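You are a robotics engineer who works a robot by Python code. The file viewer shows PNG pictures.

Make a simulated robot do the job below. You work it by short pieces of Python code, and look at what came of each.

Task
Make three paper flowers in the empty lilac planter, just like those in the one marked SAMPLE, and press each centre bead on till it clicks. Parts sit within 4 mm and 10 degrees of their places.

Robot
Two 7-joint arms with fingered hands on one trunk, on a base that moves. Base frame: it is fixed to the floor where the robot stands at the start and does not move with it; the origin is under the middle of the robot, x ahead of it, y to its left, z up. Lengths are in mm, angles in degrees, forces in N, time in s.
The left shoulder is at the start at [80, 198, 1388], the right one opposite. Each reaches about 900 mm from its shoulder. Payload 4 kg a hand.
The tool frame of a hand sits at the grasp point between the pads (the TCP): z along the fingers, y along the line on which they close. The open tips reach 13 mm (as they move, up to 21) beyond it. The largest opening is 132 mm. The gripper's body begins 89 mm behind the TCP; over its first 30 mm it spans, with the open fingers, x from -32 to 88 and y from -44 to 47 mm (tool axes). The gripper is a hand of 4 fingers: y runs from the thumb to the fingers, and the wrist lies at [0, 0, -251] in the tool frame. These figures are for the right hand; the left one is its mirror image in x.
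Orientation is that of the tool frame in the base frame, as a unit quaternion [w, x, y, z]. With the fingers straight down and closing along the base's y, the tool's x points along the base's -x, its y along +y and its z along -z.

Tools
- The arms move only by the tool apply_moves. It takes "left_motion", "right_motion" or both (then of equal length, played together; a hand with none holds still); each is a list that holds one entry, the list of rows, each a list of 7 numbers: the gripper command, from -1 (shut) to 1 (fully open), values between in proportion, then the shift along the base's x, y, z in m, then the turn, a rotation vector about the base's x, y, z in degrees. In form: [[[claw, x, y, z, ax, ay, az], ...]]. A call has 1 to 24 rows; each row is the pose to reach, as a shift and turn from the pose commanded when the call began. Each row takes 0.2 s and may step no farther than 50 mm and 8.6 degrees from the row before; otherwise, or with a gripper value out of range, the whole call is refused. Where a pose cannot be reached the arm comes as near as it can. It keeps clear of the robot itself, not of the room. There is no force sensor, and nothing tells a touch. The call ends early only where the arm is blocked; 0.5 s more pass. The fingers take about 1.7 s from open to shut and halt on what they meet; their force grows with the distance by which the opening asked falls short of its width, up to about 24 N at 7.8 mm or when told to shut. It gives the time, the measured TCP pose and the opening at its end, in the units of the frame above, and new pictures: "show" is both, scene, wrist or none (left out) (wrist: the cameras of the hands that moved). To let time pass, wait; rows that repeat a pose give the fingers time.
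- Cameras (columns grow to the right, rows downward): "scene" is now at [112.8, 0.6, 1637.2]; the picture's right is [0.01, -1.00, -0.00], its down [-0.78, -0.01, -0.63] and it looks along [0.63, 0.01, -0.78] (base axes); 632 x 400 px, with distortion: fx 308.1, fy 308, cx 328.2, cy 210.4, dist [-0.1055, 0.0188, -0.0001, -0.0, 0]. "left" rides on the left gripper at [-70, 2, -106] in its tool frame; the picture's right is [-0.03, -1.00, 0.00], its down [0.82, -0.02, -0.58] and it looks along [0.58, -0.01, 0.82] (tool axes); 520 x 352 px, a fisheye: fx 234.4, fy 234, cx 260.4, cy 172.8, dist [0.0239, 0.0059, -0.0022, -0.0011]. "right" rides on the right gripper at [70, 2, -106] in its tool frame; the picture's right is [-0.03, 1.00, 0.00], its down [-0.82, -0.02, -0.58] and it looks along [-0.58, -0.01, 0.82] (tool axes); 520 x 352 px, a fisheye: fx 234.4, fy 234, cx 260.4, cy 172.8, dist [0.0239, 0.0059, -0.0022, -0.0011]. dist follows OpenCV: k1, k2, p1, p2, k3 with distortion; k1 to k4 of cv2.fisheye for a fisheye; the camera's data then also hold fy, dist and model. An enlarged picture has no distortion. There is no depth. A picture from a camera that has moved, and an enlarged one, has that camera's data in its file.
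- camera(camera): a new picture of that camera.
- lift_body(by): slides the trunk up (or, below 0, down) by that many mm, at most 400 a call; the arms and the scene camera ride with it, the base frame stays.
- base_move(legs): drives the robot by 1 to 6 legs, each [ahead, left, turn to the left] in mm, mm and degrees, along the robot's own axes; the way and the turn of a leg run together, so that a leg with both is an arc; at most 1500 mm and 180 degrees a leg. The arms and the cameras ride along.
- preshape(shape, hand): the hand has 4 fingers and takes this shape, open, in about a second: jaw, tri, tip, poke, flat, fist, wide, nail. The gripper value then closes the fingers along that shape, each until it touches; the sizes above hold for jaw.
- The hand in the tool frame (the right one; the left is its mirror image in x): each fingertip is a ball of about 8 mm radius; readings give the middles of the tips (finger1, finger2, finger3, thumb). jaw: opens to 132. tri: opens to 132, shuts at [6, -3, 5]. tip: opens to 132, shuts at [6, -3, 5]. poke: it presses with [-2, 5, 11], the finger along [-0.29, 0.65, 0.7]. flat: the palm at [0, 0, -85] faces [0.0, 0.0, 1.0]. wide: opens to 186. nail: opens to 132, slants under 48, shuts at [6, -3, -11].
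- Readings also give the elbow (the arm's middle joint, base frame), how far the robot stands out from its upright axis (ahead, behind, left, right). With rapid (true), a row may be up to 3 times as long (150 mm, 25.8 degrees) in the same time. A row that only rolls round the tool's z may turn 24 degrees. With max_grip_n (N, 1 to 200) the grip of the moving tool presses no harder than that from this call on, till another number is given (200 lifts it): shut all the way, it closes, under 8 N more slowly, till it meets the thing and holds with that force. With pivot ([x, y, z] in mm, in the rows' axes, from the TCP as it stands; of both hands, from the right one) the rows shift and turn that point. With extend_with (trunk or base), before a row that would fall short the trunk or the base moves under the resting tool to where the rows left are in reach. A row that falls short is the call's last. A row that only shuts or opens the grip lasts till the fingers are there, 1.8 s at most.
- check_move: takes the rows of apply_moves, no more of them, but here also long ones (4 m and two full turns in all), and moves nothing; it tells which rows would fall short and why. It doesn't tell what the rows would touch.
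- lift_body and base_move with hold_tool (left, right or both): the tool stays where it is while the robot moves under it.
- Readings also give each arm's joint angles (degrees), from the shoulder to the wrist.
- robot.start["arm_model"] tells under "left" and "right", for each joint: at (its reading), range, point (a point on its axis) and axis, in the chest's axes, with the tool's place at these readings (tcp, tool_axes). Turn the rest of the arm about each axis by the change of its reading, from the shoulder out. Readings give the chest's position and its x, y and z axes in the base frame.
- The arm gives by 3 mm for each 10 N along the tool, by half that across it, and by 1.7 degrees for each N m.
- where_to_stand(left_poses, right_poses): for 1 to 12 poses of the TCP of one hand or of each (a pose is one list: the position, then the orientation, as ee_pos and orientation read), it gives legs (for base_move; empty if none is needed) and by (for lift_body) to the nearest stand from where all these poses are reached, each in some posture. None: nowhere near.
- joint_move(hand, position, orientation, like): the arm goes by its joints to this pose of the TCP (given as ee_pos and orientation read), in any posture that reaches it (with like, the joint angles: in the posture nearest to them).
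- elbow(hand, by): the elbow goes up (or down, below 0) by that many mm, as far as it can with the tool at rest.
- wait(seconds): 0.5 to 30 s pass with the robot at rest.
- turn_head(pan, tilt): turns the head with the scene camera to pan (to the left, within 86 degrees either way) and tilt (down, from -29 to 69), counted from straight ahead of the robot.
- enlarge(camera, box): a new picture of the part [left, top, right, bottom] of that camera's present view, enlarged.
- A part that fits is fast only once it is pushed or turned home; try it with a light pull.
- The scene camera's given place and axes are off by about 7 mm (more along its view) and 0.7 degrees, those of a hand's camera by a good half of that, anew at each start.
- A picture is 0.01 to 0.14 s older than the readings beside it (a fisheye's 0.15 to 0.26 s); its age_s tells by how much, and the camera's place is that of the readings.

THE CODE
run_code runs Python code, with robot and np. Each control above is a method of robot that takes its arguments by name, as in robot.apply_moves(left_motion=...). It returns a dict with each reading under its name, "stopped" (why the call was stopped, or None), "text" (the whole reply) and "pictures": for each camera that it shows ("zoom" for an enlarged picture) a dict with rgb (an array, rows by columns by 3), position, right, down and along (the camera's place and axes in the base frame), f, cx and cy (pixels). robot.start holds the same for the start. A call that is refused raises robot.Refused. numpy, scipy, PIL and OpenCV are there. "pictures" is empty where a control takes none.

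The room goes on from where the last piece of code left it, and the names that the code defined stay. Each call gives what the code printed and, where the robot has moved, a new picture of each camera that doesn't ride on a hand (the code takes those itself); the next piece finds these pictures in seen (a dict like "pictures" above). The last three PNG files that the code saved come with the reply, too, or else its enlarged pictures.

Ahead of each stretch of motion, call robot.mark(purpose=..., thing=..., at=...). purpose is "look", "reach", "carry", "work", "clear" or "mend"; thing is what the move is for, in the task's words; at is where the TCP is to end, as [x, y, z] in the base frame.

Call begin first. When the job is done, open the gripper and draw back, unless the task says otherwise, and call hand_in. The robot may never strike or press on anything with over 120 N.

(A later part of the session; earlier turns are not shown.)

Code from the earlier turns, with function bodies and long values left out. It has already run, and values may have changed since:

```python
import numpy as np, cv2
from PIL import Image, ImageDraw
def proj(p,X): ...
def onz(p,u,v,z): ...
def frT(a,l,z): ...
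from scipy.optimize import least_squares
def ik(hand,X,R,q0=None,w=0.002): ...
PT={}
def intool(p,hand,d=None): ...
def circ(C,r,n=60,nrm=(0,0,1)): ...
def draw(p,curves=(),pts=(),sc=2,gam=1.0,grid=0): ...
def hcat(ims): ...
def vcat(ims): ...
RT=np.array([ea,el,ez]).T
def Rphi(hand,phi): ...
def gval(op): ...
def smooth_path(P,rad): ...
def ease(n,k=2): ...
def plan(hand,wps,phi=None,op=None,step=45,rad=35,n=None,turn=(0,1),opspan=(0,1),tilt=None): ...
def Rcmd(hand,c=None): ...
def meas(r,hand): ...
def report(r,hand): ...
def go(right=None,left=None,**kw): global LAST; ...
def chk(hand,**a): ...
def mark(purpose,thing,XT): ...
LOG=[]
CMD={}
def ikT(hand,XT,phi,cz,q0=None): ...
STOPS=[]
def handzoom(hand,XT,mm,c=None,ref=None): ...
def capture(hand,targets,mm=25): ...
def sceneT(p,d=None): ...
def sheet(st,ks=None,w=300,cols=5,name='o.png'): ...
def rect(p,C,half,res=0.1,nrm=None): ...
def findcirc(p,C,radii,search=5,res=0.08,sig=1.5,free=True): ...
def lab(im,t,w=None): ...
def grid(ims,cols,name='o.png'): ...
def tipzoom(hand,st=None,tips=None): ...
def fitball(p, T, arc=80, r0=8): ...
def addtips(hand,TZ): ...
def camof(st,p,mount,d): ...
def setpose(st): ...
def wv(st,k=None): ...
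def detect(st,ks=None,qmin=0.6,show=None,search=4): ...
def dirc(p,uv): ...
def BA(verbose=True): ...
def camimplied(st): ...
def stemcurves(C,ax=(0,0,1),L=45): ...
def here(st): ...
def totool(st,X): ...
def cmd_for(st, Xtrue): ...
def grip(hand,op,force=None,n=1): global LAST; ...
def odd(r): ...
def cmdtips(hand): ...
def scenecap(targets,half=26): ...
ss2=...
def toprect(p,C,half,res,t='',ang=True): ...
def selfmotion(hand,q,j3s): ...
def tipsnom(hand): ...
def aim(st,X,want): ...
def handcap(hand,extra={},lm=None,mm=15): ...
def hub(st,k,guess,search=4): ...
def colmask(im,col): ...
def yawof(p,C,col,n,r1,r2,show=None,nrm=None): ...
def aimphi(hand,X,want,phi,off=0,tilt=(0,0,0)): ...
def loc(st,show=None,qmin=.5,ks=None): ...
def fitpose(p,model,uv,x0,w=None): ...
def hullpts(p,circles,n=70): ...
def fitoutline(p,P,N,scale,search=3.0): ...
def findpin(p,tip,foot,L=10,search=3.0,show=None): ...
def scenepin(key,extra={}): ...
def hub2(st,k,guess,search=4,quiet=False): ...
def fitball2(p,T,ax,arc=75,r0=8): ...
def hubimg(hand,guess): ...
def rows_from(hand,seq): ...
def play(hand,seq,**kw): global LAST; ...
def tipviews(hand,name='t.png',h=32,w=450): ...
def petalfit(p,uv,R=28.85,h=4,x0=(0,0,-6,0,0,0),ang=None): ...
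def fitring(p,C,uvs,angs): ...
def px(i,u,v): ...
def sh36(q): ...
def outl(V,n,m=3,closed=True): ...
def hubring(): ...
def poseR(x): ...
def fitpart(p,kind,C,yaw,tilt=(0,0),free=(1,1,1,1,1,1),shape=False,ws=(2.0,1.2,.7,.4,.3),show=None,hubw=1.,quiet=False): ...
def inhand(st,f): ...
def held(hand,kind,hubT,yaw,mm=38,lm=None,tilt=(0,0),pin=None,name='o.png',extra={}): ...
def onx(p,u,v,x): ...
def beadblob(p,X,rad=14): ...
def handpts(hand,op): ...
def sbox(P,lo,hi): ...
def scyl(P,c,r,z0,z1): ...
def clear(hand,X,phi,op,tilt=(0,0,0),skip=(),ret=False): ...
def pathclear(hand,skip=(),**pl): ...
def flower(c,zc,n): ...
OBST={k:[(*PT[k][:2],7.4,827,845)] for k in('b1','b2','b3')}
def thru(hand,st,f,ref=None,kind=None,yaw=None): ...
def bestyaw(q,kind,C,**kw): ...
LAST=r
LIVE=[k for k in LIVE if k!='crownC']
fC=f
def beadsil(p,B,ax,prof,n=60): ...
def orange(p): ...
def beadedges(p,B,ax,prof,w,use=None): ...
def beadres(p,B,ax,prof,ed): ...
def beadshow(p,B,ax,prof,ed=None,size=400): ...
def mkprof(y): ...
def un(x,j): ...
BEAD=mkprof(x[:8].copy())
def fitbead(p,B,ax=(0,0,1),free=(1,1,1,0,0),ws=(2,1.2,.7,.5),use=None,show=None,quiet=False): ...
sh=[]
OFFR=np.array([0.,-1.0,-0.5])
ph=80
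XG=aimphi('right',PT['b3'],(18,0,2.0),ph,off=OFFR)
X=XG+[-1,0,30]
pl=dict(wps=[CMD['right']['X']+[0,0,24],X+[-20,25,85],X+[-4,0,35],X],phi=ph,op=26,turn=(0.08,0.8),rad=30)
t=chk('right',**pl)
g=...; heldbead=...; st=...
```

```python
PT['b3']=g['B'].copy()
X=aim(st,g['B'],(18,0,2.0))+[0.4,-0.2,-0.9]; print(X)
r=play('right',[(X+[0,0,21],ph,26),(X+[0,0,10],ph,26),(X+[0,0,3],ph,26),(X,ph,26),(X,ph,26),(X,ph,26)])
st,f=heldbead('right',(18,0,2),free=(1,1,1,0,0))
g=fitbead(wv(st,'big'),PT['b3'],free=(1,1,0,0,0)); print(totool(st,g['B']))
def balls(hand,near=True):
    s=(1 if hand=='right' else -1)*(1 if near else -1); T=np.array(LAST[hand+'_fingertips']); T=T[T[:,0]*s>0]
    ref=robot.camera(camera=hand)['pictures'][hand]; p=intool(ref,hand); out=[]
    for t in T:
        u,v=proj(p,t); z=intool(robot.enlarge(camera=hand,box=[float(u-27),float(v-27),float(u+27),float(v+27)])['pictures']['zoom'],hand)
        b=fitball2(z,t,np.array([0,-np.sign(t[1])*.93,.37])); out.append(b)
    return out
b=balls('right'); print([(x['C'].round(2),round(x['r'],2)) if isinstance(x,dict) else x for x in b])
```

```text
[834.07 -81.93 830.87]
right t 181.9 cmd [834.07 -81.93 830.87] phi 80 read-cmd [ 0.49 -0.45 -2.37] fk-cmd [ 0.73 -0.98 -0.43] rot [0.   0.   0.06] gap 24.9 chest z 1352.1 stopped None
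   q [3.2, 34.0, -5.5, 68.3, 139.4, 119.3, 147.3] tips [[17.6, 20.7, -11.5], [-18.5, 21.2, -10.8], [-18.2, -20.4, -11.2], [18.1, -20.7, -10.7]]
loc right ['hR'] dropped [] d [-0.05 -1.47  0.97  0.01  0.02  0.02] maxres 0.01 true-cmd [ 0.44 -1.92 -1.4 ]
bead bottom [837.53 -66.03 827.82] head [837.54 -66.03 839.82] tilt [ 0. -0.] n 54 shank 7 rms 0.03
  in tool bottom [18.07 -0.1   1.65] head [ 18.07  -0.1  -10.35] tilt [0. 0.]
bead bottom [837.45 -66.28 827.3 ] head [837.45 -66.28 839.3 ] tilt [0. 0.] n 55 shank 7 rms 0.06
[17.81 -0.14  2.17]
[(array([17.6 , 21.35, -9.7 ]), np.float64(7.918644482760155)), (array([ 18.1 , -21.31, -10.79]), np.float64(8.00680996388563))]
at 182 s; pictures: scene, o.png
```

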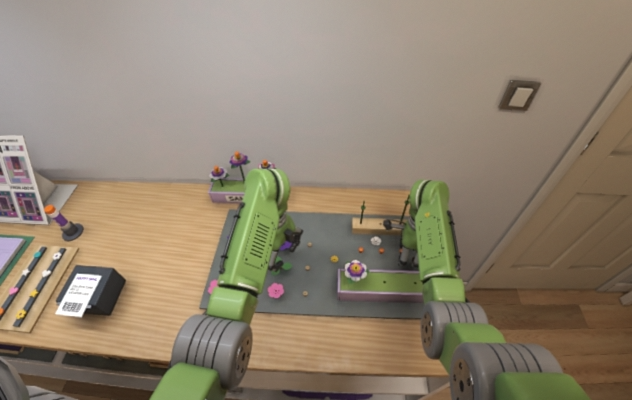

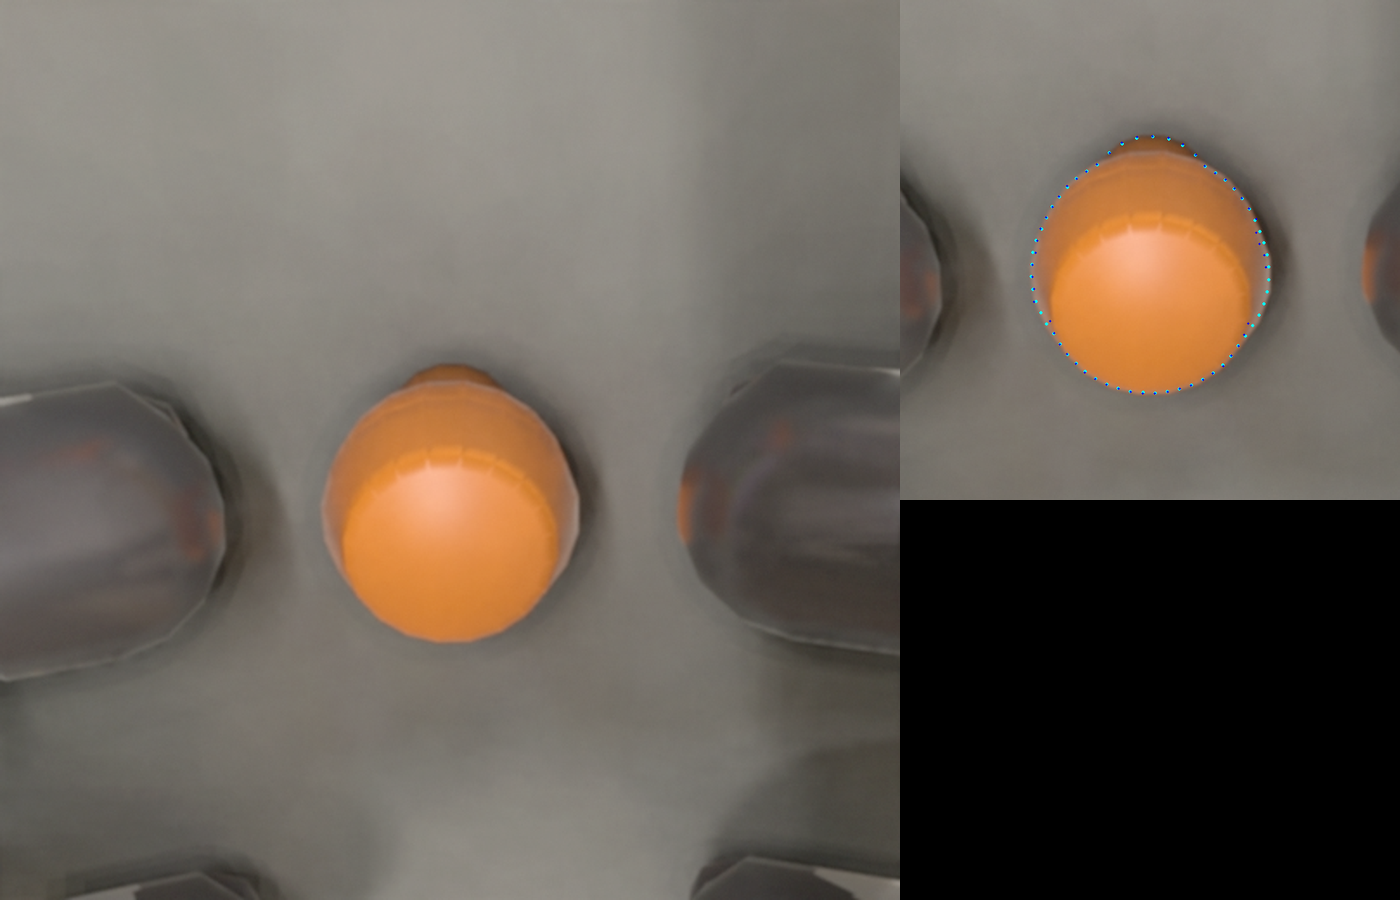

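```python
r=grip('right',9,3,1)
st,f=heldbead('right',(18,0,1.8),free=(1,1,0,1,1),ws=(1.5,1,.7,.5),name='a.png')
X=CMD['right']['X']
if np.abs(f['BT']-[18,0,1.8]).max()<2:
    r=play('right',[(X+[0,0,3],ph,9),(X+[0,0,8],ph,9),(X+[0,0,8],ph,9),(X+[0,0,8],ph,9)])
    st,f=heldbead('right',f['BT'],f['axT'],free=(1,1,0,1,1),ws=(1.5,1,.7,.5))
    fitbead(wv(st,'big'),f['B'],f['ax'],free=(1,1,1,1,1),ws=(.7,.5))
```

```text
right t 183.2 cmd [834.07 -81.93 830.87] phi 80 read-cmd [ 0.36 -0.7  -2.47] fk-cmd [-0.17 -1.48 -1.34] rot [-0.09  0.08  0.06] gap 12.5 chest z 1352.1 stopped None
   q [3.2, 33.9, -5.5, 68.3, 139.3, 119.3, 147.3] tips [[18.1, 12.6, -10.7], [-18.4, 10.9, -11.7], [-18.6, -10.6, -11.8], [17.5, -15.5, -10.7]]
loc right ['hR'] dropped [] d [ 0.16 -1.23  0.44  0.01  0.01  0.02] maxres 0.01 true-cmd [ 0.52 -1.93 -2.03]
bead bottom [829.68 -73.88 831.74] head [836.31 -67.02 839.02] tilt [31.7 32.8] n 40 shank 1 rms 0.13
  in tool bottom [ 8.97 -6.56 -2.91] head [ 16.87  -1.22 -10.2 ] tilt [37.7 25.5]
at 183 s; pictures: scene, a.png
```

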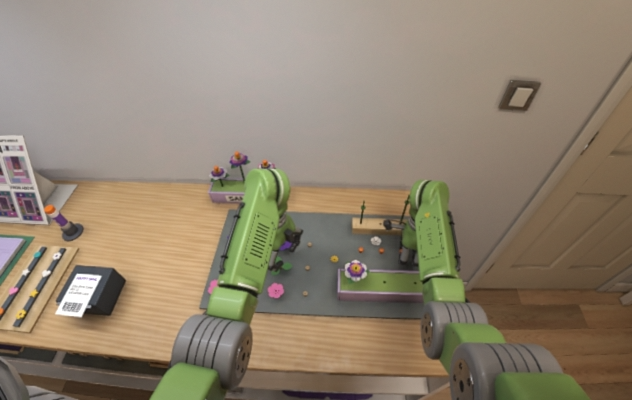

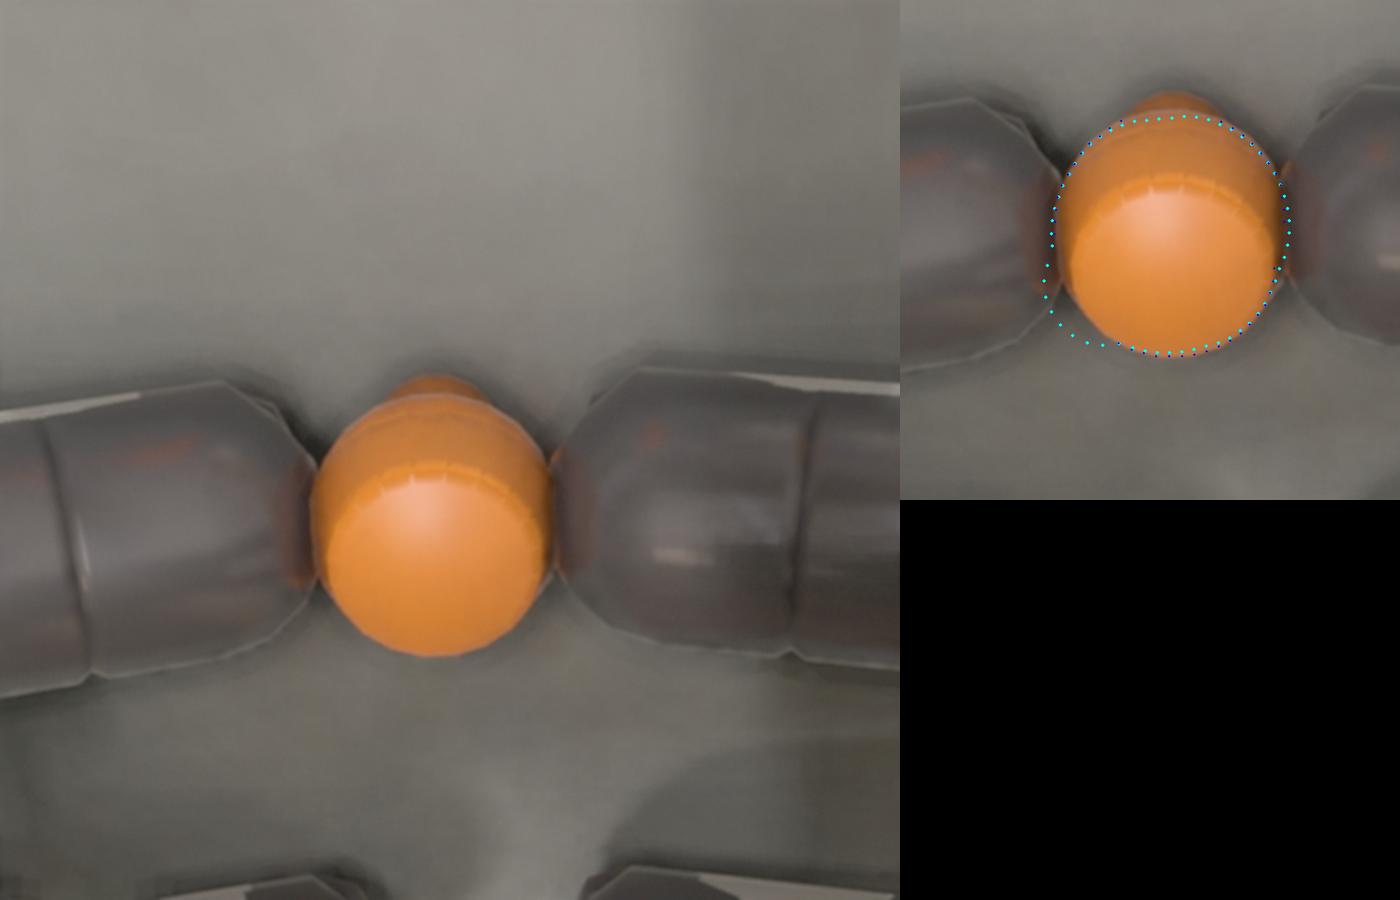

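```python
def fitbead(p,B,ax=(0,0,1),free=(1,1,1,0,0),ws=(2,1.2,.7,.5),use=None,show=None,quiet=False,sz=1.5,stl=.12):
    ax=np.array(ax,float); x0=np.r_[np.array(B)+ax*12,ax[0]/ax[2],ax[1]/ax[2]]; x=x0.copy()
    def un(xx):
        a=np.r_[xx[3:],1]; a/=np.linalg.norm(a); return xx[:3]-a*12,a
    for i,w in enumerate(list(ws)+[.5]):
        fr=np.array(free,bool)
        if i<len(ws)-2: fr=fr&np.array([1,1,0,0,0],bool) if fr[:2].any() else fr
        ed=beadedges(p,*un(x),BEAD,w,use); x1=x.copy()
        def full(y): xx=x1.copy(); xx[fr]=y; return xx
        so=least_squares(lambda y:np.r_[beadres(p,*un(full(y)),BEAD,ed),(full(y)-x0)[2:]*.08/np.array([sz,stl,stl])],x[fr],loss='soft_l1',f_scale=max(.07,w/7)); x=full(so.x)
    B,a=un(x)
    if not quiet: print('bead bottom',B.round(2),'head',(B+12*a).round(2),'tilt',np.degrees(a[:2]).round(1),'n',len(ed[0]),'shank',int(ed[2].sum()),'rms',np.median(abs(so.fun)).round(2))
    if show is not None: show.append(beadshow(p,B,a,BEAD,ed,600))
    return dict(B=B,ax=a,H=B+12*a)
def heldbead(hand,BT,axT=(0,0,-1),free=(1,1,1,1,1),mm=26,name='o.png',extra=[],ws=(2,1.2,.7,.5),sz=.5,side=True):
    st=handcap(hand,{'big':(*(np.array(BT)+[0,0,-7]),mm),'bead':(*(np.array(BT)+[0,0,-7]),13)},lm=LIVE); P,R=here(st); p=wv(st,'bead'); sh=[]
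    B0=P+R@np.array(BT); a0=R@np.array(axT,float); c=proj(p,B0+a0*12); sc=np.linalg.norm(proj(p,B0+a0*12+p['right'])-c)
    use=(lambda E:np.abs(E[:,1]-c[1])>3.6*sc) if side else None
    f=fitbead(p,B0,a0,free=free,show=sh,ws=ws,use=use,sz=sz); f['BT']=R.T@(f['B']-P); f['axT']=R.T@f['ax']
    print('  in tool bottom',f['BT'].round(2),'head',(f['BT']+12*f['axT']).round(2),'tilt',np.degrees(f['axT'][:2]).round(1))
    hcat([draw(wv(st,'big'),extra,sc=2,gam=.7).resize((900,900),Image.LANCZOS)]+sh).save(name); return st,f
st,f=heldbead('right',(17.4,-1,1.5),name='a.png')
X=CMD['right']['X']
if np.abs(f['BT']-[18,0,1.8]).max()<2:
    r=play('right',[(X+[0,0,3],ph,9),(X+[0,0,8],ph,9),(X+[0,0,8],ph,9),(X+[0,0,8],ph,9)])
    st,f=heldbead('right',f['BT'],f['axT'])
```

```text
loc right ['hR'] dropped [] d [ 0.16 -1.19  0.43  0.01  0.01  0.02] maxres 0.01 true-cmd [ 0.52 -1.89 -2.04]
bead bottom [836.55 -66.21 828.12] head [836.64 -66.28 840.12] tilt [ 0.4 -0.3] n 38 shank 7 rms 0.02
  in tool bottom [17.69 -1.11  0.69] head [ 17.62  -1.02 -11.31] tilt [-0.3  0.4]
right t 184.2 cmd [834.07 -81.93 838.87] phi 80 read-cmd [ 0.18 -1.89 -2.67] fk-cmd [ 0.06 -0.93 -1.52] rot [-0.09  0.08  0.06] gap 10.7 chest z 1352.1 stopped None
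   q [3.2, 33.6, -4.8, 69.3, 138.2, 121.4, 146.2] tips [[18.1, 12.6, -10.7], [-17.3, 9.5, -12.3], [-18.6, -9.8, -13.0], [17.9, -13.9, -10.5]]
loc right ['hR'] dropped [] d [-0.02  0.24 -0.12 -0.   -0.   -0.  ] maxres 0.0 true-cmd [ 0.17 -1.65 -2.79]
bead bottom [836.54 -65.99 835.44] head [836.77 -66.05 847.44] tilt [ 1.1 -0.3] n 37 shank 7 rms 0.02
  in tool bottom [17.72 -0.77  0.62] head [ 17.69  -0.55 -11.38] tilt [-0.1  1.1]
at 184 s; pictures: scene, a.png, o.png
```

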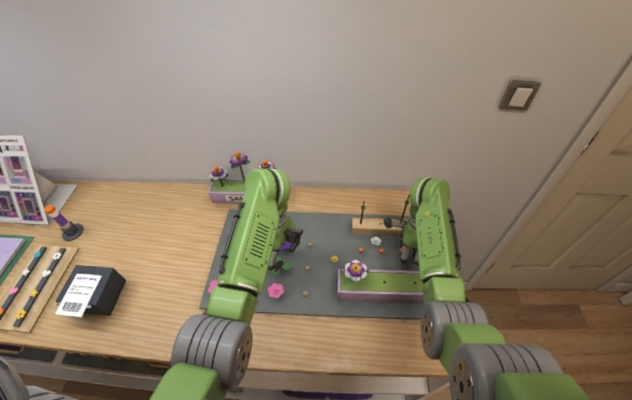

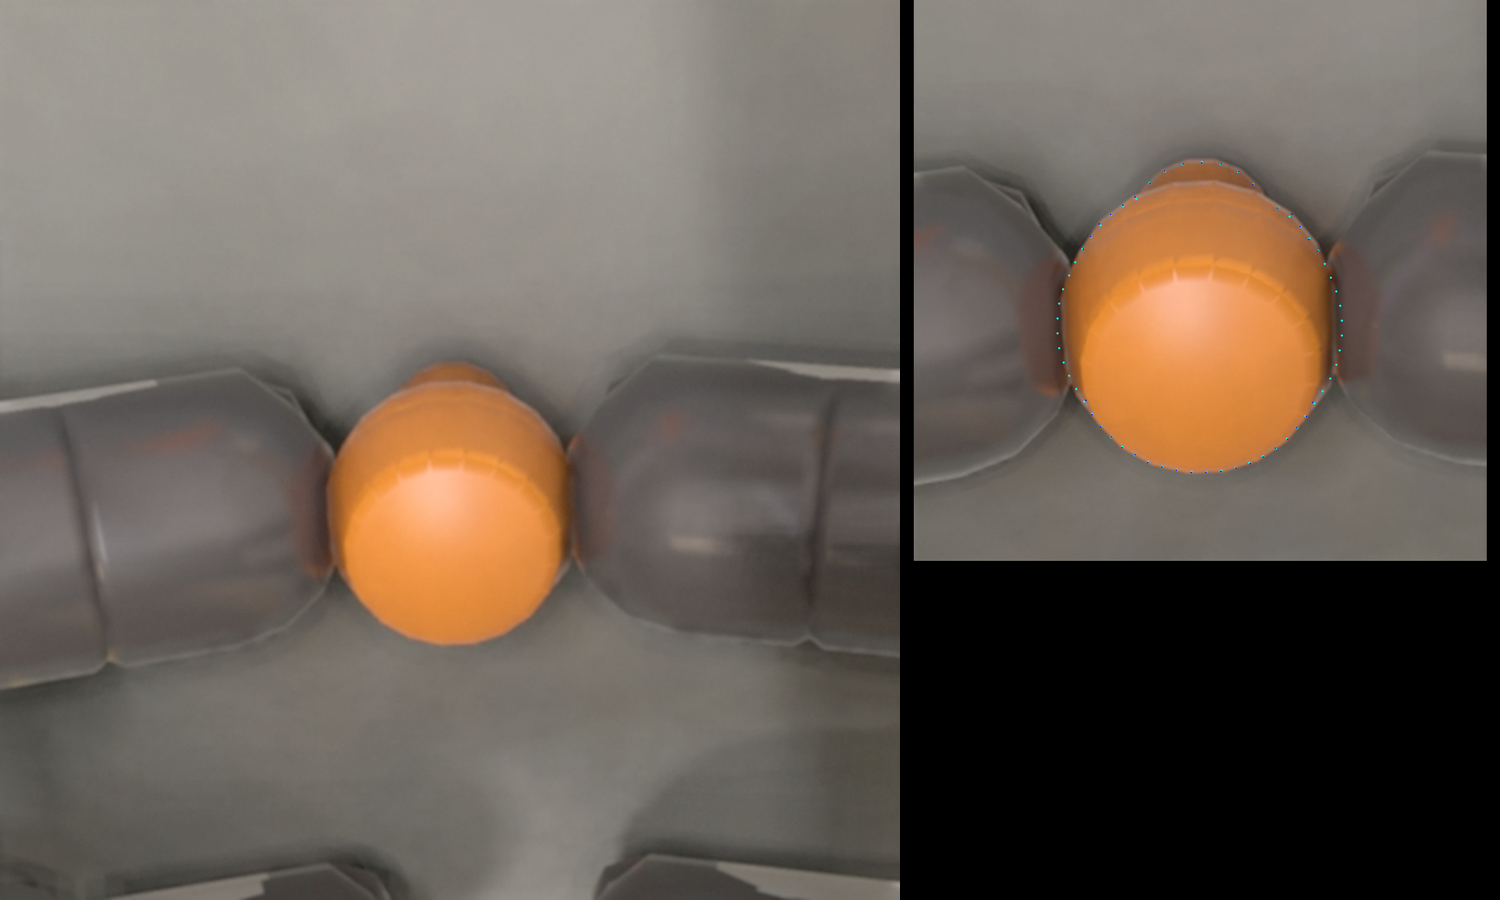

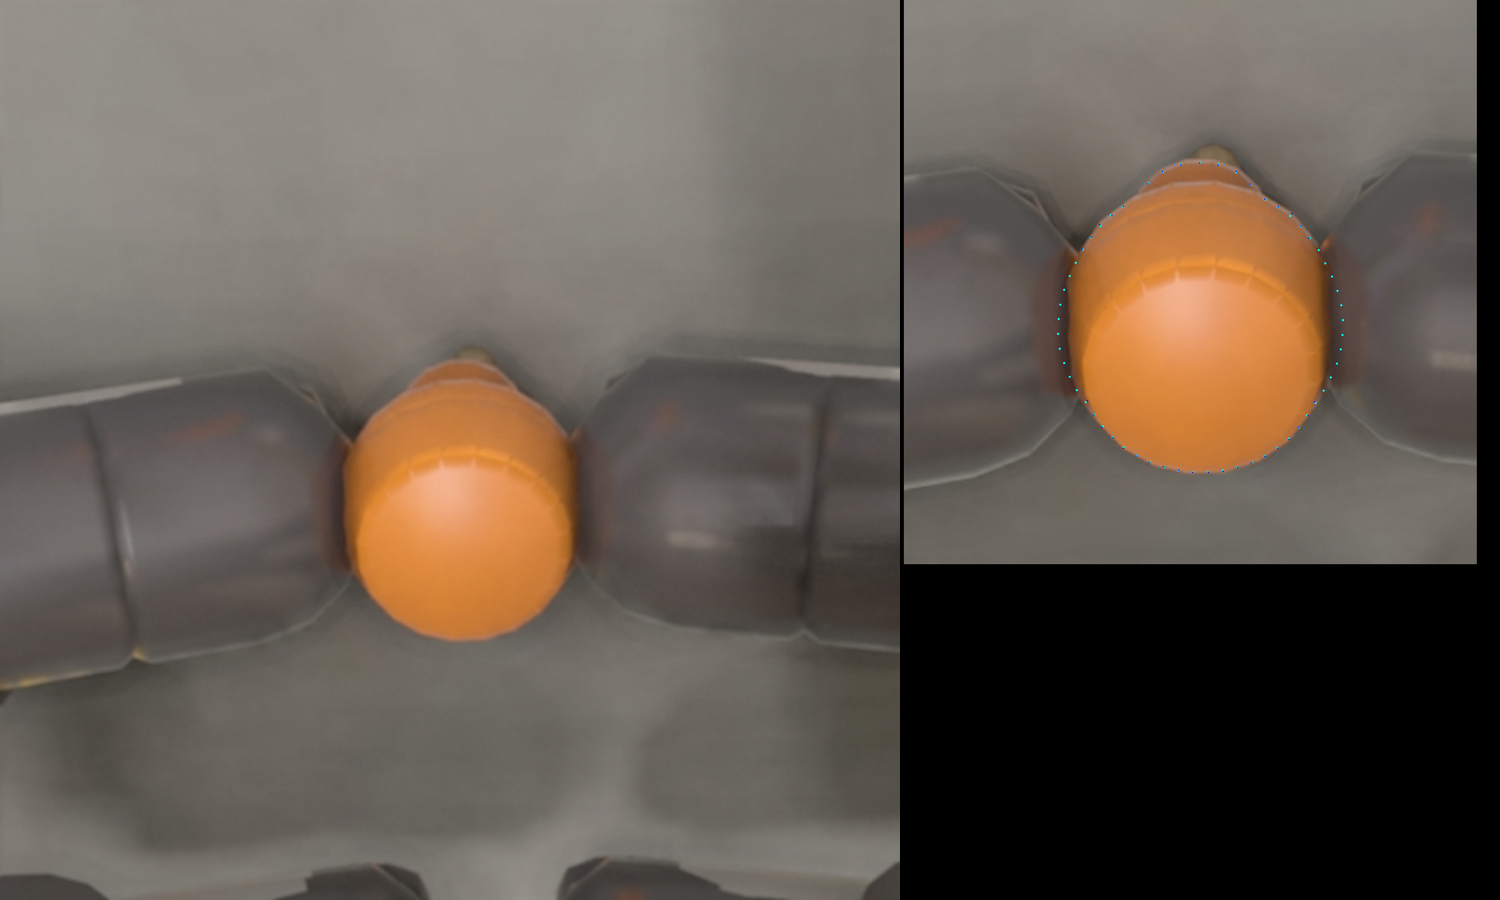

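```python
BT=f['BT']; axT=f['axT']; OBST['b3']=[(837.6,-66.1,2,827,833)]; X0=CMD['right']['X']; ph=95
PINR=np.array([720.11,79.64,951.7])
X=aimphi('right',PINR+[0,0,3],BT,ph,off=np.array([0.2,-0.8,-0.7]))
pl=dict(wps=[X0+[0,0,65],X+[25,-50,14],X+[0,0,13],X],phi=ph,rad=30,step=32,turn=(.3,.85))
pathclear('right',**pl); t=chk('right',**pl); print(t)
if t.startswith('every'):
    mark('carry','centre bead',X-[0,0,10])
    r=go(right=pl,settle=3)
    st,f=heldbead('right',BT,axT,mm=32)
    sh=[]; p=wv(st,'big')
    fc=fitpart(p,'C',fC['C'],29.1,free=(1,1,1,0,0,0),hubw=0,show=sh); fs=fitpart(p,'S',np.array([720.48,79.07,940.56]),70.1,free=(1,1,1,0,0,0),hubw=0,show=sh); hcat(sh).save('a.png')
```

```text
11 rows; [(11.3, 'flS', 'finger', [722.0, 63.0, 956.0]), (15.5, 'b3', 'finger', [834.0, -82.0, 843.0]), (18.8, 'stemL', 'finger', [834.0, -82.0, 843.0]), (19.4, 'planter', 'finger', [834.0, -82.0, 843.0])]
every row is in reach
right fingertips at the last pose, as now bent (base frame): [[727.0, -128.0, 966.0], [717.0, -163.0, 967.0], [697.0, -159.0, 968.0], [701.0, -123.0, 966.0]]
right t 187.1 cmd [722.23  62.85 956.02] phi 95 read-cmd [ 0.74  0.19 -1.12] fk-cmd [-1.17 -0.4  -1.67] rot [ 0.    0.   -0.31] gap 8.5 chest z 1356.0 stopped None
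   q [-16.4, -5.4, 51.7, 70.9, 109.2, 160.1, 122.0] tips [[17.8, 12.4, -11.2], [-18.5, 12.3, -10.6], [-17.6, -11.8, -11.3], [18.1, -11.8, -11.2]]
loc right ['hM', 'hR', 'crownA'] dropped [] d [-0.16 -1.09 -1.16 -0.09  0.03  0.07] maxres 0.04 true-cmd [ 0.58 -0.9  -2.28]
bead bottom [718.16  81.19 953.22] head [719.69  81.54 965.12] tilt [7.3 1.7] n 13 shank 1 rms 0.08
  in tool bottom [19.55 -3.    0.49] head [ 19.76  -1.46 -11.41] tilt [1.  7.4]
C hub [720.06  79.7  944.57] tilt [0. 0.] yaw 29.1 q 0.87
S hub [720.69  79.08 940.51] tilt [0. 0.] yaw 70.1 q 0.7
at 187 s; pictures: scene, o.png, a.png
```

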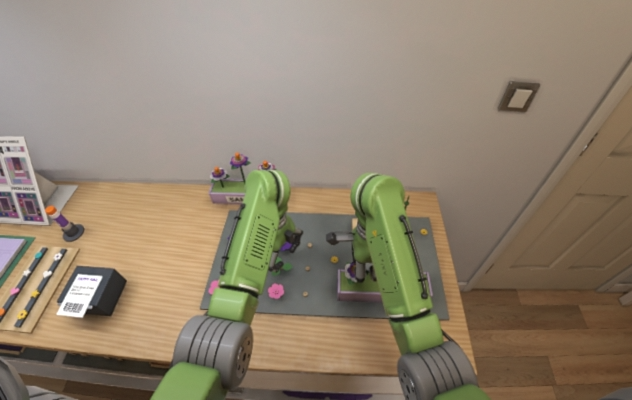

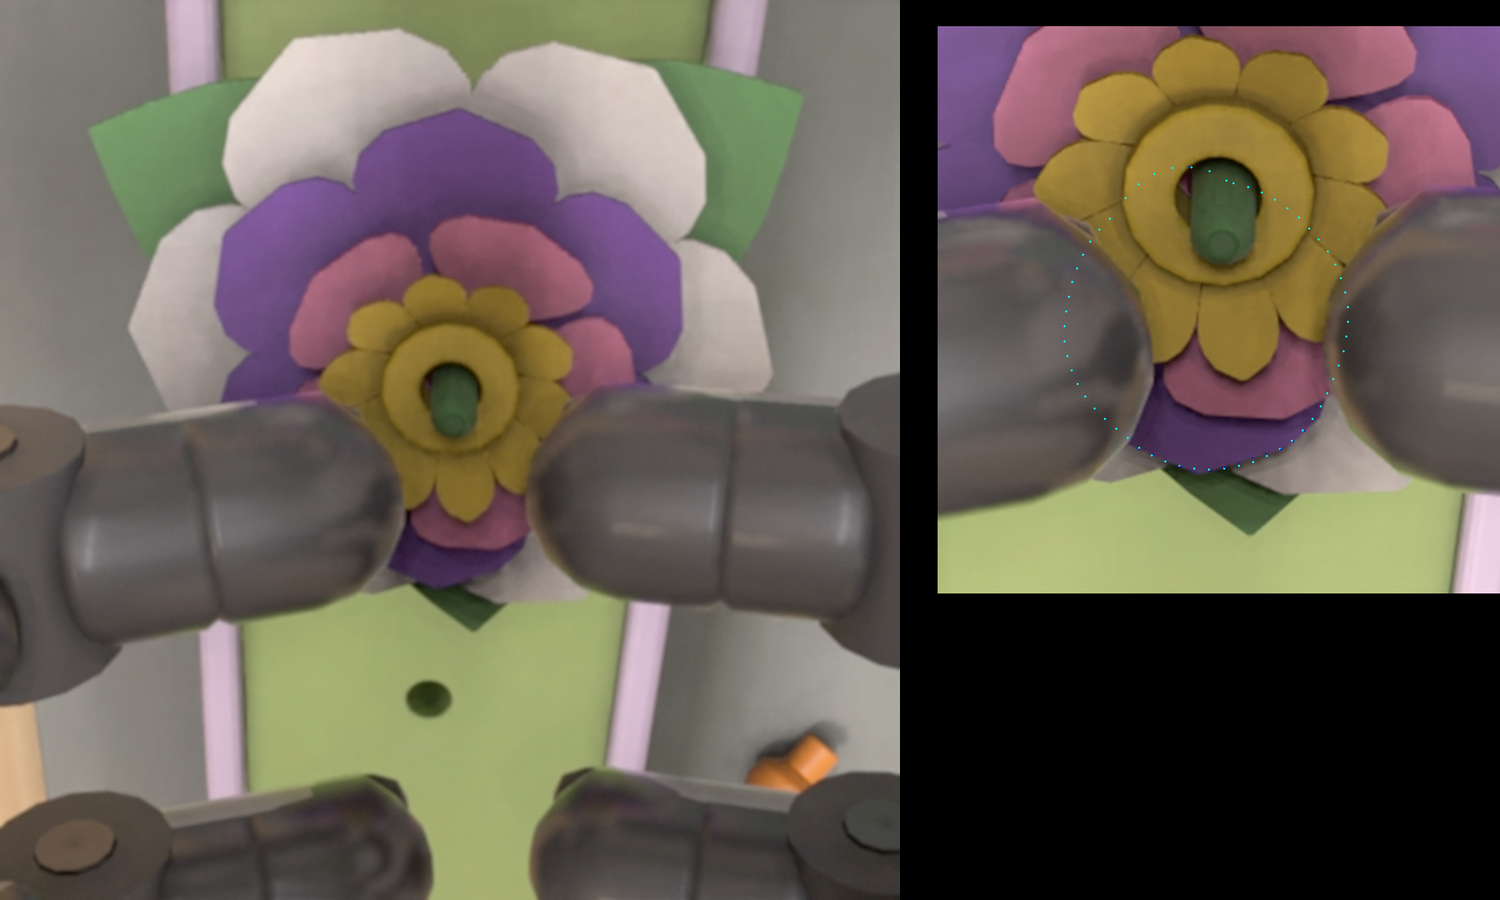

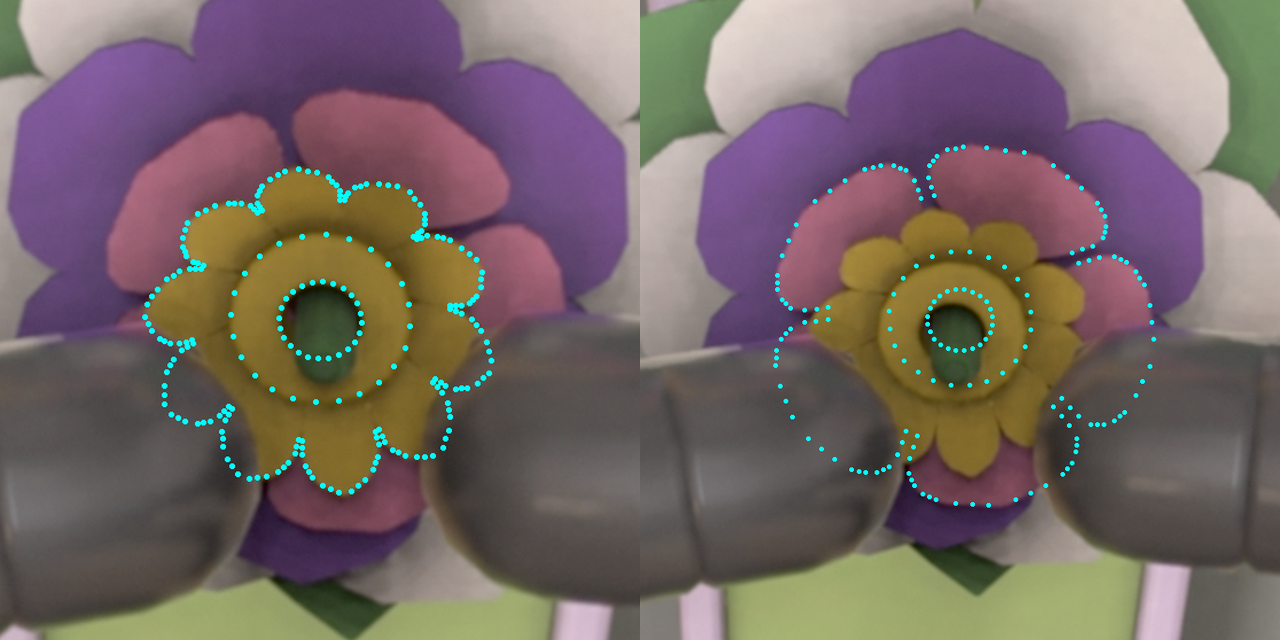

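```python
p=wv(st,'big'); k=p['rgb'].shape[1]/900
print(onz(p,815*k,757*k,831.5),onz(p,775*k,780*k,834.5))
X=onz(p,790*k,770*k,833); z=handzoom('right',X,40); st['z']['fall']=z
ref=robot.camera(camera='right')['pictures']['right']
hcat([draw(wv(st,'fall'),sc=2,gam=.7).resize((704,704)),draw(ref,sc=2,gam=.8)]).save('o.png')
zs=robot.enlarge(camera='scene',box=[300,190,460,320])['pictures']['zoom']; Image.fromarray(zs['rgb']).resize((1264,int(1264*zs['rgb'].shape[0]/zs['rgb'].shape[1]))).save('a.png')
```

```text
[794.21 -42.17 831.5 ] [786.54 -45.87 834.5 ]
at 187 s; pictures: o.png, a.png
```

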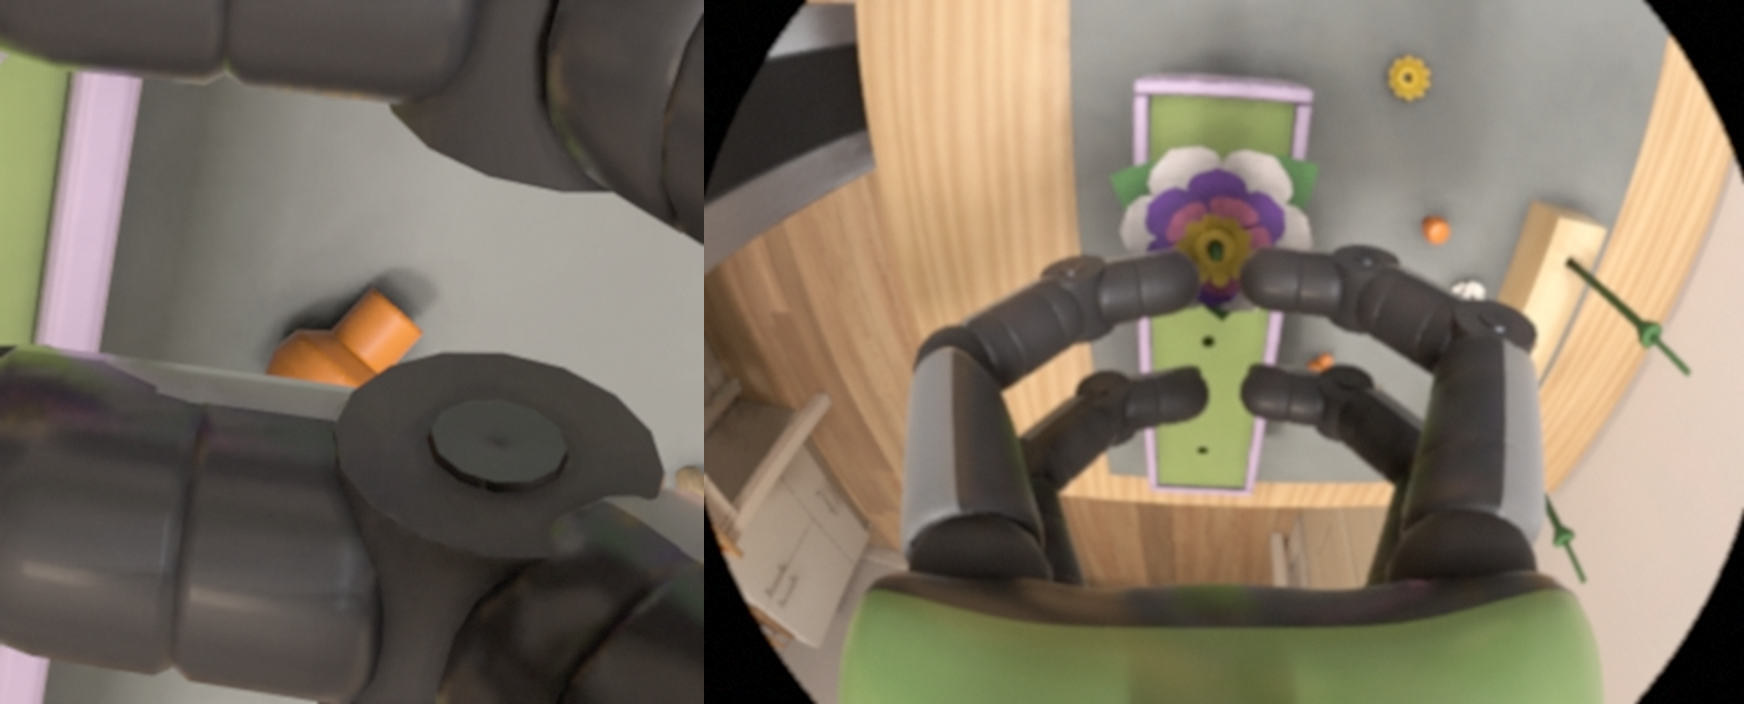

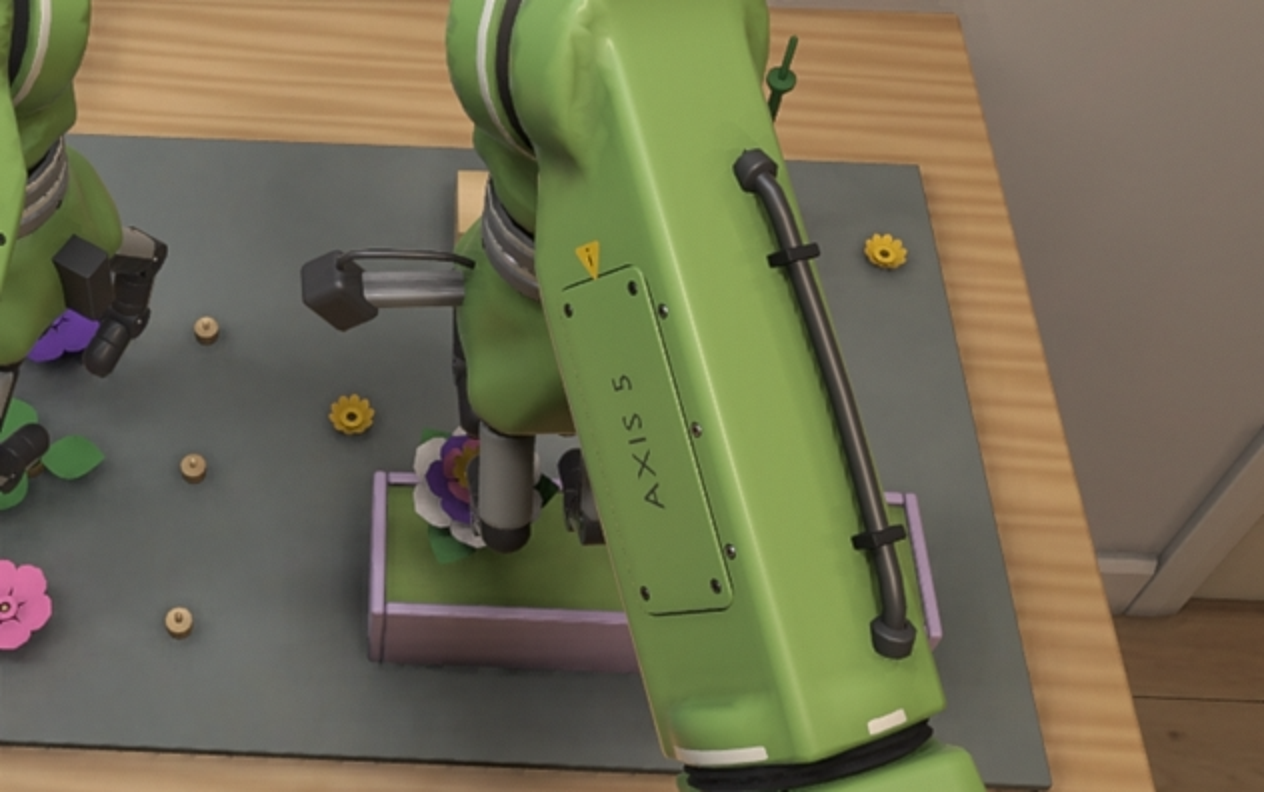

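```python
for t,c,r in LOG:
    if 14<t<36 or 181<t: 
        h=c['right']; print(t,h['X'].round(),h['op'],r['right_shape'],'gap',r['right_finger_gap'],np.array(r['right_fingertips']).ravel())
for s in STOPS:
    if s['hand']=='right' and (14<s['r']['time_s']<36 or s['r']['time_s']>181): print(s['r']['time_s'],s['c']['op'],s['r']['right_finger_gap'],np.array(s['r']['right_fingertips']).ravel(),list(s['z'])[-3:])
A=[s for s in STOPS if s['hand']=='right' and 'bead' in s['z'] and s['r']['time_s']<185]
ims=[]
for s in A:
    q=intool(s['z']['big'],'right')
    for t in ((18,14,-10.8),(18,-14,-10.8)):
        b=fitball2(q,np.array(t,float),np.array([0,-np.sign(t[1])*.93,.37])); print(b['C'].round(2),round(b['r'],2))
    ims.append(Image.fromarray(rect(q,np.array([18,0,-10.8]),22,0.05)))
hcat(ims).save('o.png')
```

```text
23.0 [923. -26. 891.] 16 tri gap 18.8 [ 17.9  14.2   4.  -17.7  14.1   3.5 -17.6 -14.3   4.9  17.6 -15.3   4. ]
25.4 [923. -26. 939.] 0 tri gap 1.7 [ 18.1   8.3   4.7 -17.1   5.5   3.9 -17.6  -6.    3.8  18.2  -9.3   4.7]
27.9 [719.  62. 952.] 0 tri gap 2.2 [ 18.1   8.3   4.7 -17.1   5.5   3.9 -17.6  -6.    3.8  18.2  -9.3   4.7]
29.9 [721.  62. 945.] 0 tri gap 2.0 [ 18.1   8.3   4.7 -17.1   5.5   3.9 -17.6  -6.    3.8  18.2  -9.3   4.7]
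31.6 [722.  62. 930.] 0 tri gap 2.0 [ 18.1   8.3   4.7 -17.1   5.5   3.9 -17.6  -6.    3.8  18.2  -9.3   4.7]
33.3 [721.  61. 906.] 0 tri gap 2.8 [ 18.1   8.3   4.7 -17.1   5.5   3.9 -17.6  -6.    3.8  18.   -8.    3.8]
34.6 [721.  61. 912.] 0 tri gap 2.1 [ 18.1   8.3   4.7 -17.1   5.5   3.9 -17.6  -6.    3.8  18.5  -8.4   5.7]
35.5 [721.  61. 910.] 24 tri gap 8.6 [ 17.9  11.5   6.  -17.6  10.1   4.4 -18.   -9.8   5.2  17.7 -12.4   5.1]
181.9 [834. -82. 831.] 26 nail gap 24.9 [ 17.6  20.7 -11.5 -18.5  21.2 -10.8 -18.2 -20.4 -11.2  18.1 -20.7 -10.7]
184.2 [834. -82. 839.] 9 nail gap 10.7 [ 18.1  12.6 -10.7 -17.3   9.5 -12.3 -18.6  -9.8 -13.   17.9 -13.9 -10.5]
187.1 [722.  63. 956.] 9 nail gap 8.5 [ 17.8  12.4 -11.2 -18.5  12.3 -10.6 -17.6 -11.8 -11.3  18.1 -11.8 -11.2]
15.2 0 0.1 [ 18.1   7.    4.3 -18.    5.2   4.2 -17.4  -6.1   3.2  18.9  -3.1   3.4] ['whiteS', 'hR', 'near']
17.6 22 24.0 [ 17.9  19.2   4.6 -17.8  18.2   4.8 -17.5 -19.3   5.3  18.3 -18.8   5.1] ['pinkS', 'whiteS', 'hR']
22.3 22 24.0 [ 17.9  19.2   4.6 -17.8  18.2   4.8 -17.5 -19.3   5.3  18.3 -18.8   5.1] ['pinkS', 'whiteS', 'hR']
23.0 16 18.8 [ 17.9  14.2   4.  -17.7  14.1   3.5 -17.6 -14.3   4.9  17.6 -15.3   4. ] ['colS']
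24.2 0 2.5 [ 18.1   8.3   4.7 -17.1   5.5   3.9 -17.6  -6.    3.8  18.2  -9.3   4.7] ['colS']
25.4 0 1.7 [ 18.1   8.3   4.7 -17.1   5.5   3.9 -17.6  -6.    3.8  18.2  -9.3   4.7] ['pinkS', 'whiteS', 'hR']
27.9 0 2.2 [ 18.1   8.3   4.7 -17.1   5.5   3.9 -17.6  -6.    3.8  18.2  -9.3   4.7] ['hR', 'crownA', 'crownC']
29.2 0 2.2 [ 18.1   8.3   4.7 -17.1   5.5   3.9 -17.6  -6.    3.8  18.2  -9.3   4.7] ['whiteS', 'crownA', 'crownC']
29.9 0 2.0 [ 18.1   8.3   4.7 -17.1   5.5   3.9 -17.6  -6.    3.8  18.2  -9.3   4.7] ['whiteS', 'crownA', 'crownC']
31.6 0 2.0 [ 18.1   8.3   4.7 -17.1   5.5   3.9 -17.6  -6.    3.8  18.2  -9.3   4.7] ['whiteS', 'crownA', 'crownC']
33.3 0 2.8 [ 18.1   8.3   4.7 -17.1   5.5   3.9 -17.6  -6.    3.8  18.   -8.    3.8] ['whiteS', 'crownA', 'crownC']
34.6 0 2.1 [ 18.1   8.3   4.7 -17.1   5.5   3.9 -17.6  -6.    3.8  18.5  -8.4   5.7] ['whiteS', 'crownA', 'crownC']
181.9 26 24.9 [ 17.6  20.7 -11.5 -18.5  21.2 -10.8 -18.2 -20.4 -11.2  18.1 -20.7 -10.7] ['hR', 'crownB', 'big']
183.2 9 12.5 [ 18.1  12.6 -10.7 -18.4  10.9 -11.7 -18.6 -10.6 -11.8  17.5 -15.5 -10.7] ['hR', 'crownB', 'big']
183.2 9 12.5 [ 18.1  12.6 -10.7 -18.4  10.9 -11.7 -18.6 -10.6 -11.8  17.5 -15.5 -10.7] ['crownB', 'big', 'bead']
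184.2 9 10.7 [ 18.1  12.6 -10.7 -17.3   9.5 -12.3 -18.6  -9.8 -13.   17.9 -13.9 -10.5] ['crownB', 'big', 'bead']
187.1 9 8.5 [ 17.8  12.4 -11.2 -18.5  12.3 -10.6 -17.6 -11.8 -11.3  18.1 -11.8 -11.2] ['big', 'bead', 'fall']
Traceback (most recent call last):
  File "code176", line 11, in <module>
    b=fitball2(q,np.array(t,float),np.array([0,-np.sign(t[1])*.93,.37])); print(b['C'].round(2),round(b['r'],2))
                                                                                ~^^^^^
TypeError: tuple indices must be integers or slices, not str
at 187 s; pictures: none, as the robot has not moved
```

```python
p=wv(st,'fall'); sh=[]
def fitlying(p,H,az,show=None,use=None,ws=(2,1.2,.7,.5),freez=False):
    def un(x):
        el=np.radians(x[3]); a=np.array([-np.cos(np.radians(x[2]))*np.cos(el),-np.sin(np.radians(x[2]))*np.cos(el),np.sin(el)])
        z=827.4+3.92*np.cos(el)+12*np.sin(el)+x[4]; return np.r_[x[:2],z]-12*a,a
    x=np.r_[H[:2],az,18.,0]
    for w in ws:
        ed=beadedges(p,*un(x),BEAD,w,use)
        so=least_squares(lambda x:np.r_[beadres(p,*un(x),BEAD,ed),(x[3]-18)*.02,x[4]*(.1 if freez else 3)],x,loss='soft_l1',f_scale=max(.07,w/7)); x=so.x
    B,a=un(x); print('head',(B+12*a).round(2),'shank az',x[2].round(1),'el',x[3].round(1),'n',len(ed[0]),'rms',np.median(abs(so.fun)).round(2))
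    if show is not None: show.append(beadshow(p,B,a,BEAD,ed,600))
    return dict(B=B,ax=a,H=B+12*a,az=x[2])
g=fitlying(p,(786,-48),30,show=sh,use=lambda E:E[:,1]<(372+0.12*(E[:,0]*704/520-270))*520/704); sh[0].save('o.png')
for ph in(185,190,195,200,205,210):
    print(ph,end=' '); clear('right',aimphi('right',np.r_[g['H'][:2],836.3],(18,0,-11),ph),ph,26)
def pitchtilt(az,p):  # wrist leans toward azimuth az by p degrees
    return np.array([-np.sin(np.radians(az)),np.cos(np.radians(az)),0])*p
for B2,az in [((845,-148),20),((845,-148),30),((840,-140),35),((840,-140),45)]:
    H=np.r_[B2,835.8]; print(B2,az); clear('right',aimphi('right',H,(18,0,-11),180+az),180+az,26)
    tl=pitchtilt(az+180,70); X=aimphi('right',H,(-18,0,-11),360+az,tilt=tl); clear('right',X,360+az,26,tl)
    Rw=RT@Rcmd('right',dict(phi=360+az,tilt=tl)); Cx=np.array(LAST['chest axes']).T
    for dz in(0,-60):
        print(ik('right',Cx.T@(frT(*X)-np.array(LAST['chest position'])-[0,0,dz]),Cx.T@Rw,q0=[20,20,10,40,130,50,-130]))
```

```text
head [787.81 -47.9  835.77] shank az 44.8 el 23.5 n 27 rms 0.06
185 [(1.8, 'b2', 'finger'), (2.3, 'b3', 'finger'), (20.9, 'planter', 'finger'), (33.0, 'whiteS', 'finger')]
190 [(1.0, 'b3', 'finger'), (4.9, 'b2', 'finger'), (16.1, 'planter', 'finger'), (36.1, 'whiteS', 'finger')]
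195 [(0.1, 'b3', 'finger'), (7.6, 'b2', 'finger'), (11.3, 'planter', 'finger'), (38.2, 'b1', 'finger')]
200 [(-0.2, 'b3', 'finger'), (6.6, 'planter', 'finger'), (9.8, 'b2', 'finger'), (39.7, 'b1', 'finger')]
205 [(0.5, 'b3', 'finger'), (2.1, 'planter', 'finger'), (11.8, 'b2', 'finger'), (41.8, 'b1', 'finger')]
210 [(-2.3, 'planter', 'finger'), (1.6, 'b3', 'finger'), (14.4, 'b2', 'finger'), (44.6, 'b1', 'finger')]
(845, -148) 20
[(12.4, 'crownB', 'finger'), (23.5, 'stemL', 'body'), (29.2, 'rack', 'finger'), (31.7, 'b3', 'finger')]
[(6.8, 'planter', 'finger'), (38.3, 'b3', 'finger'), (47.8, 'crownB', 'finger'), (55.2, 'rack', 'finger')]
(array([ 27.88, -14.99,  69.46,   4.  , 107.16, -50.53, -11.99]), np.float64(0.0003479665994643927))
(array([ 27.89, -25.25,  86.6 ,   4.  ,  99.84, -50.51,  -1.96]), np.float64(0.00037742627647650693))
(845, -148) 30
[(8.1, 'crownB', 'finger'), (21.6, 'stemL', 'body'), (24.8, 'b3', 'finger'), (34.0, 'rack', 'finger')]
[(14.9, 'planter', 'finger'), (44.1, 'b3', 'finger'), (44.7, 'crownB', 'finger'), (58.7, 'rack', 'finger')]
(array([ 31.39,  -5.39,  60.57,   4.  , 103.7 , -64.37,  -6.86]), np.float64(0.0003137740412255453))
(array([ 31.4 , -15.7 ,  78.36,   4.  ,  98.87, -65.38,   2.5 ]), np.float64(0.00033155423561786627))
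(840, -140) 35
[(7.5, 'crownB', 'finger'), (14.2, 'b3', 'finger'), (23.4, 'stemL', 'body'), (38.4, 'rack', 'finger')]
[(9.5, 'planter', 'finger'), (42.4, 'b3', 'finger'), (45.8, 'crownB', 'finger'), (61.8, 'rack', 'finger')]
(array([ 32.03,  -2.53,  57.79,   4.  , 102.94, -70.24,  -5.37]), np.float64(0.0003041141928749461))
(array([ 32.04, -12.95,  75.87,   4.  ,  99.09, -71.66,   3.82]), np.float64(0.00031912077202360135))
(840, -140) 45
[(6.0, 'crownB', 'finger'), (12.4, 'b3', 'finger'), (23.9, 'stemL', 'body'), (35.4, 'rack', 'finger')]
[(14.1, 'planter', 'finger'), (40.4, 'crownB', 'finger'), (48.9, 'b3', 'finger'), (59.7, 'rack', 'finger')]
(array([ 33.69,  10.52,  44.36,   4.  , 102.12, -82.42,  -3.25]), np.float64(0.0002893453455304918))
(array([  14.4 ,   20.77,  -12.09,  117.11,  162.  ,  118.4 , -170.  ]), np.float64(213.43682812931314))
at 187 s; pictures: o.png
```

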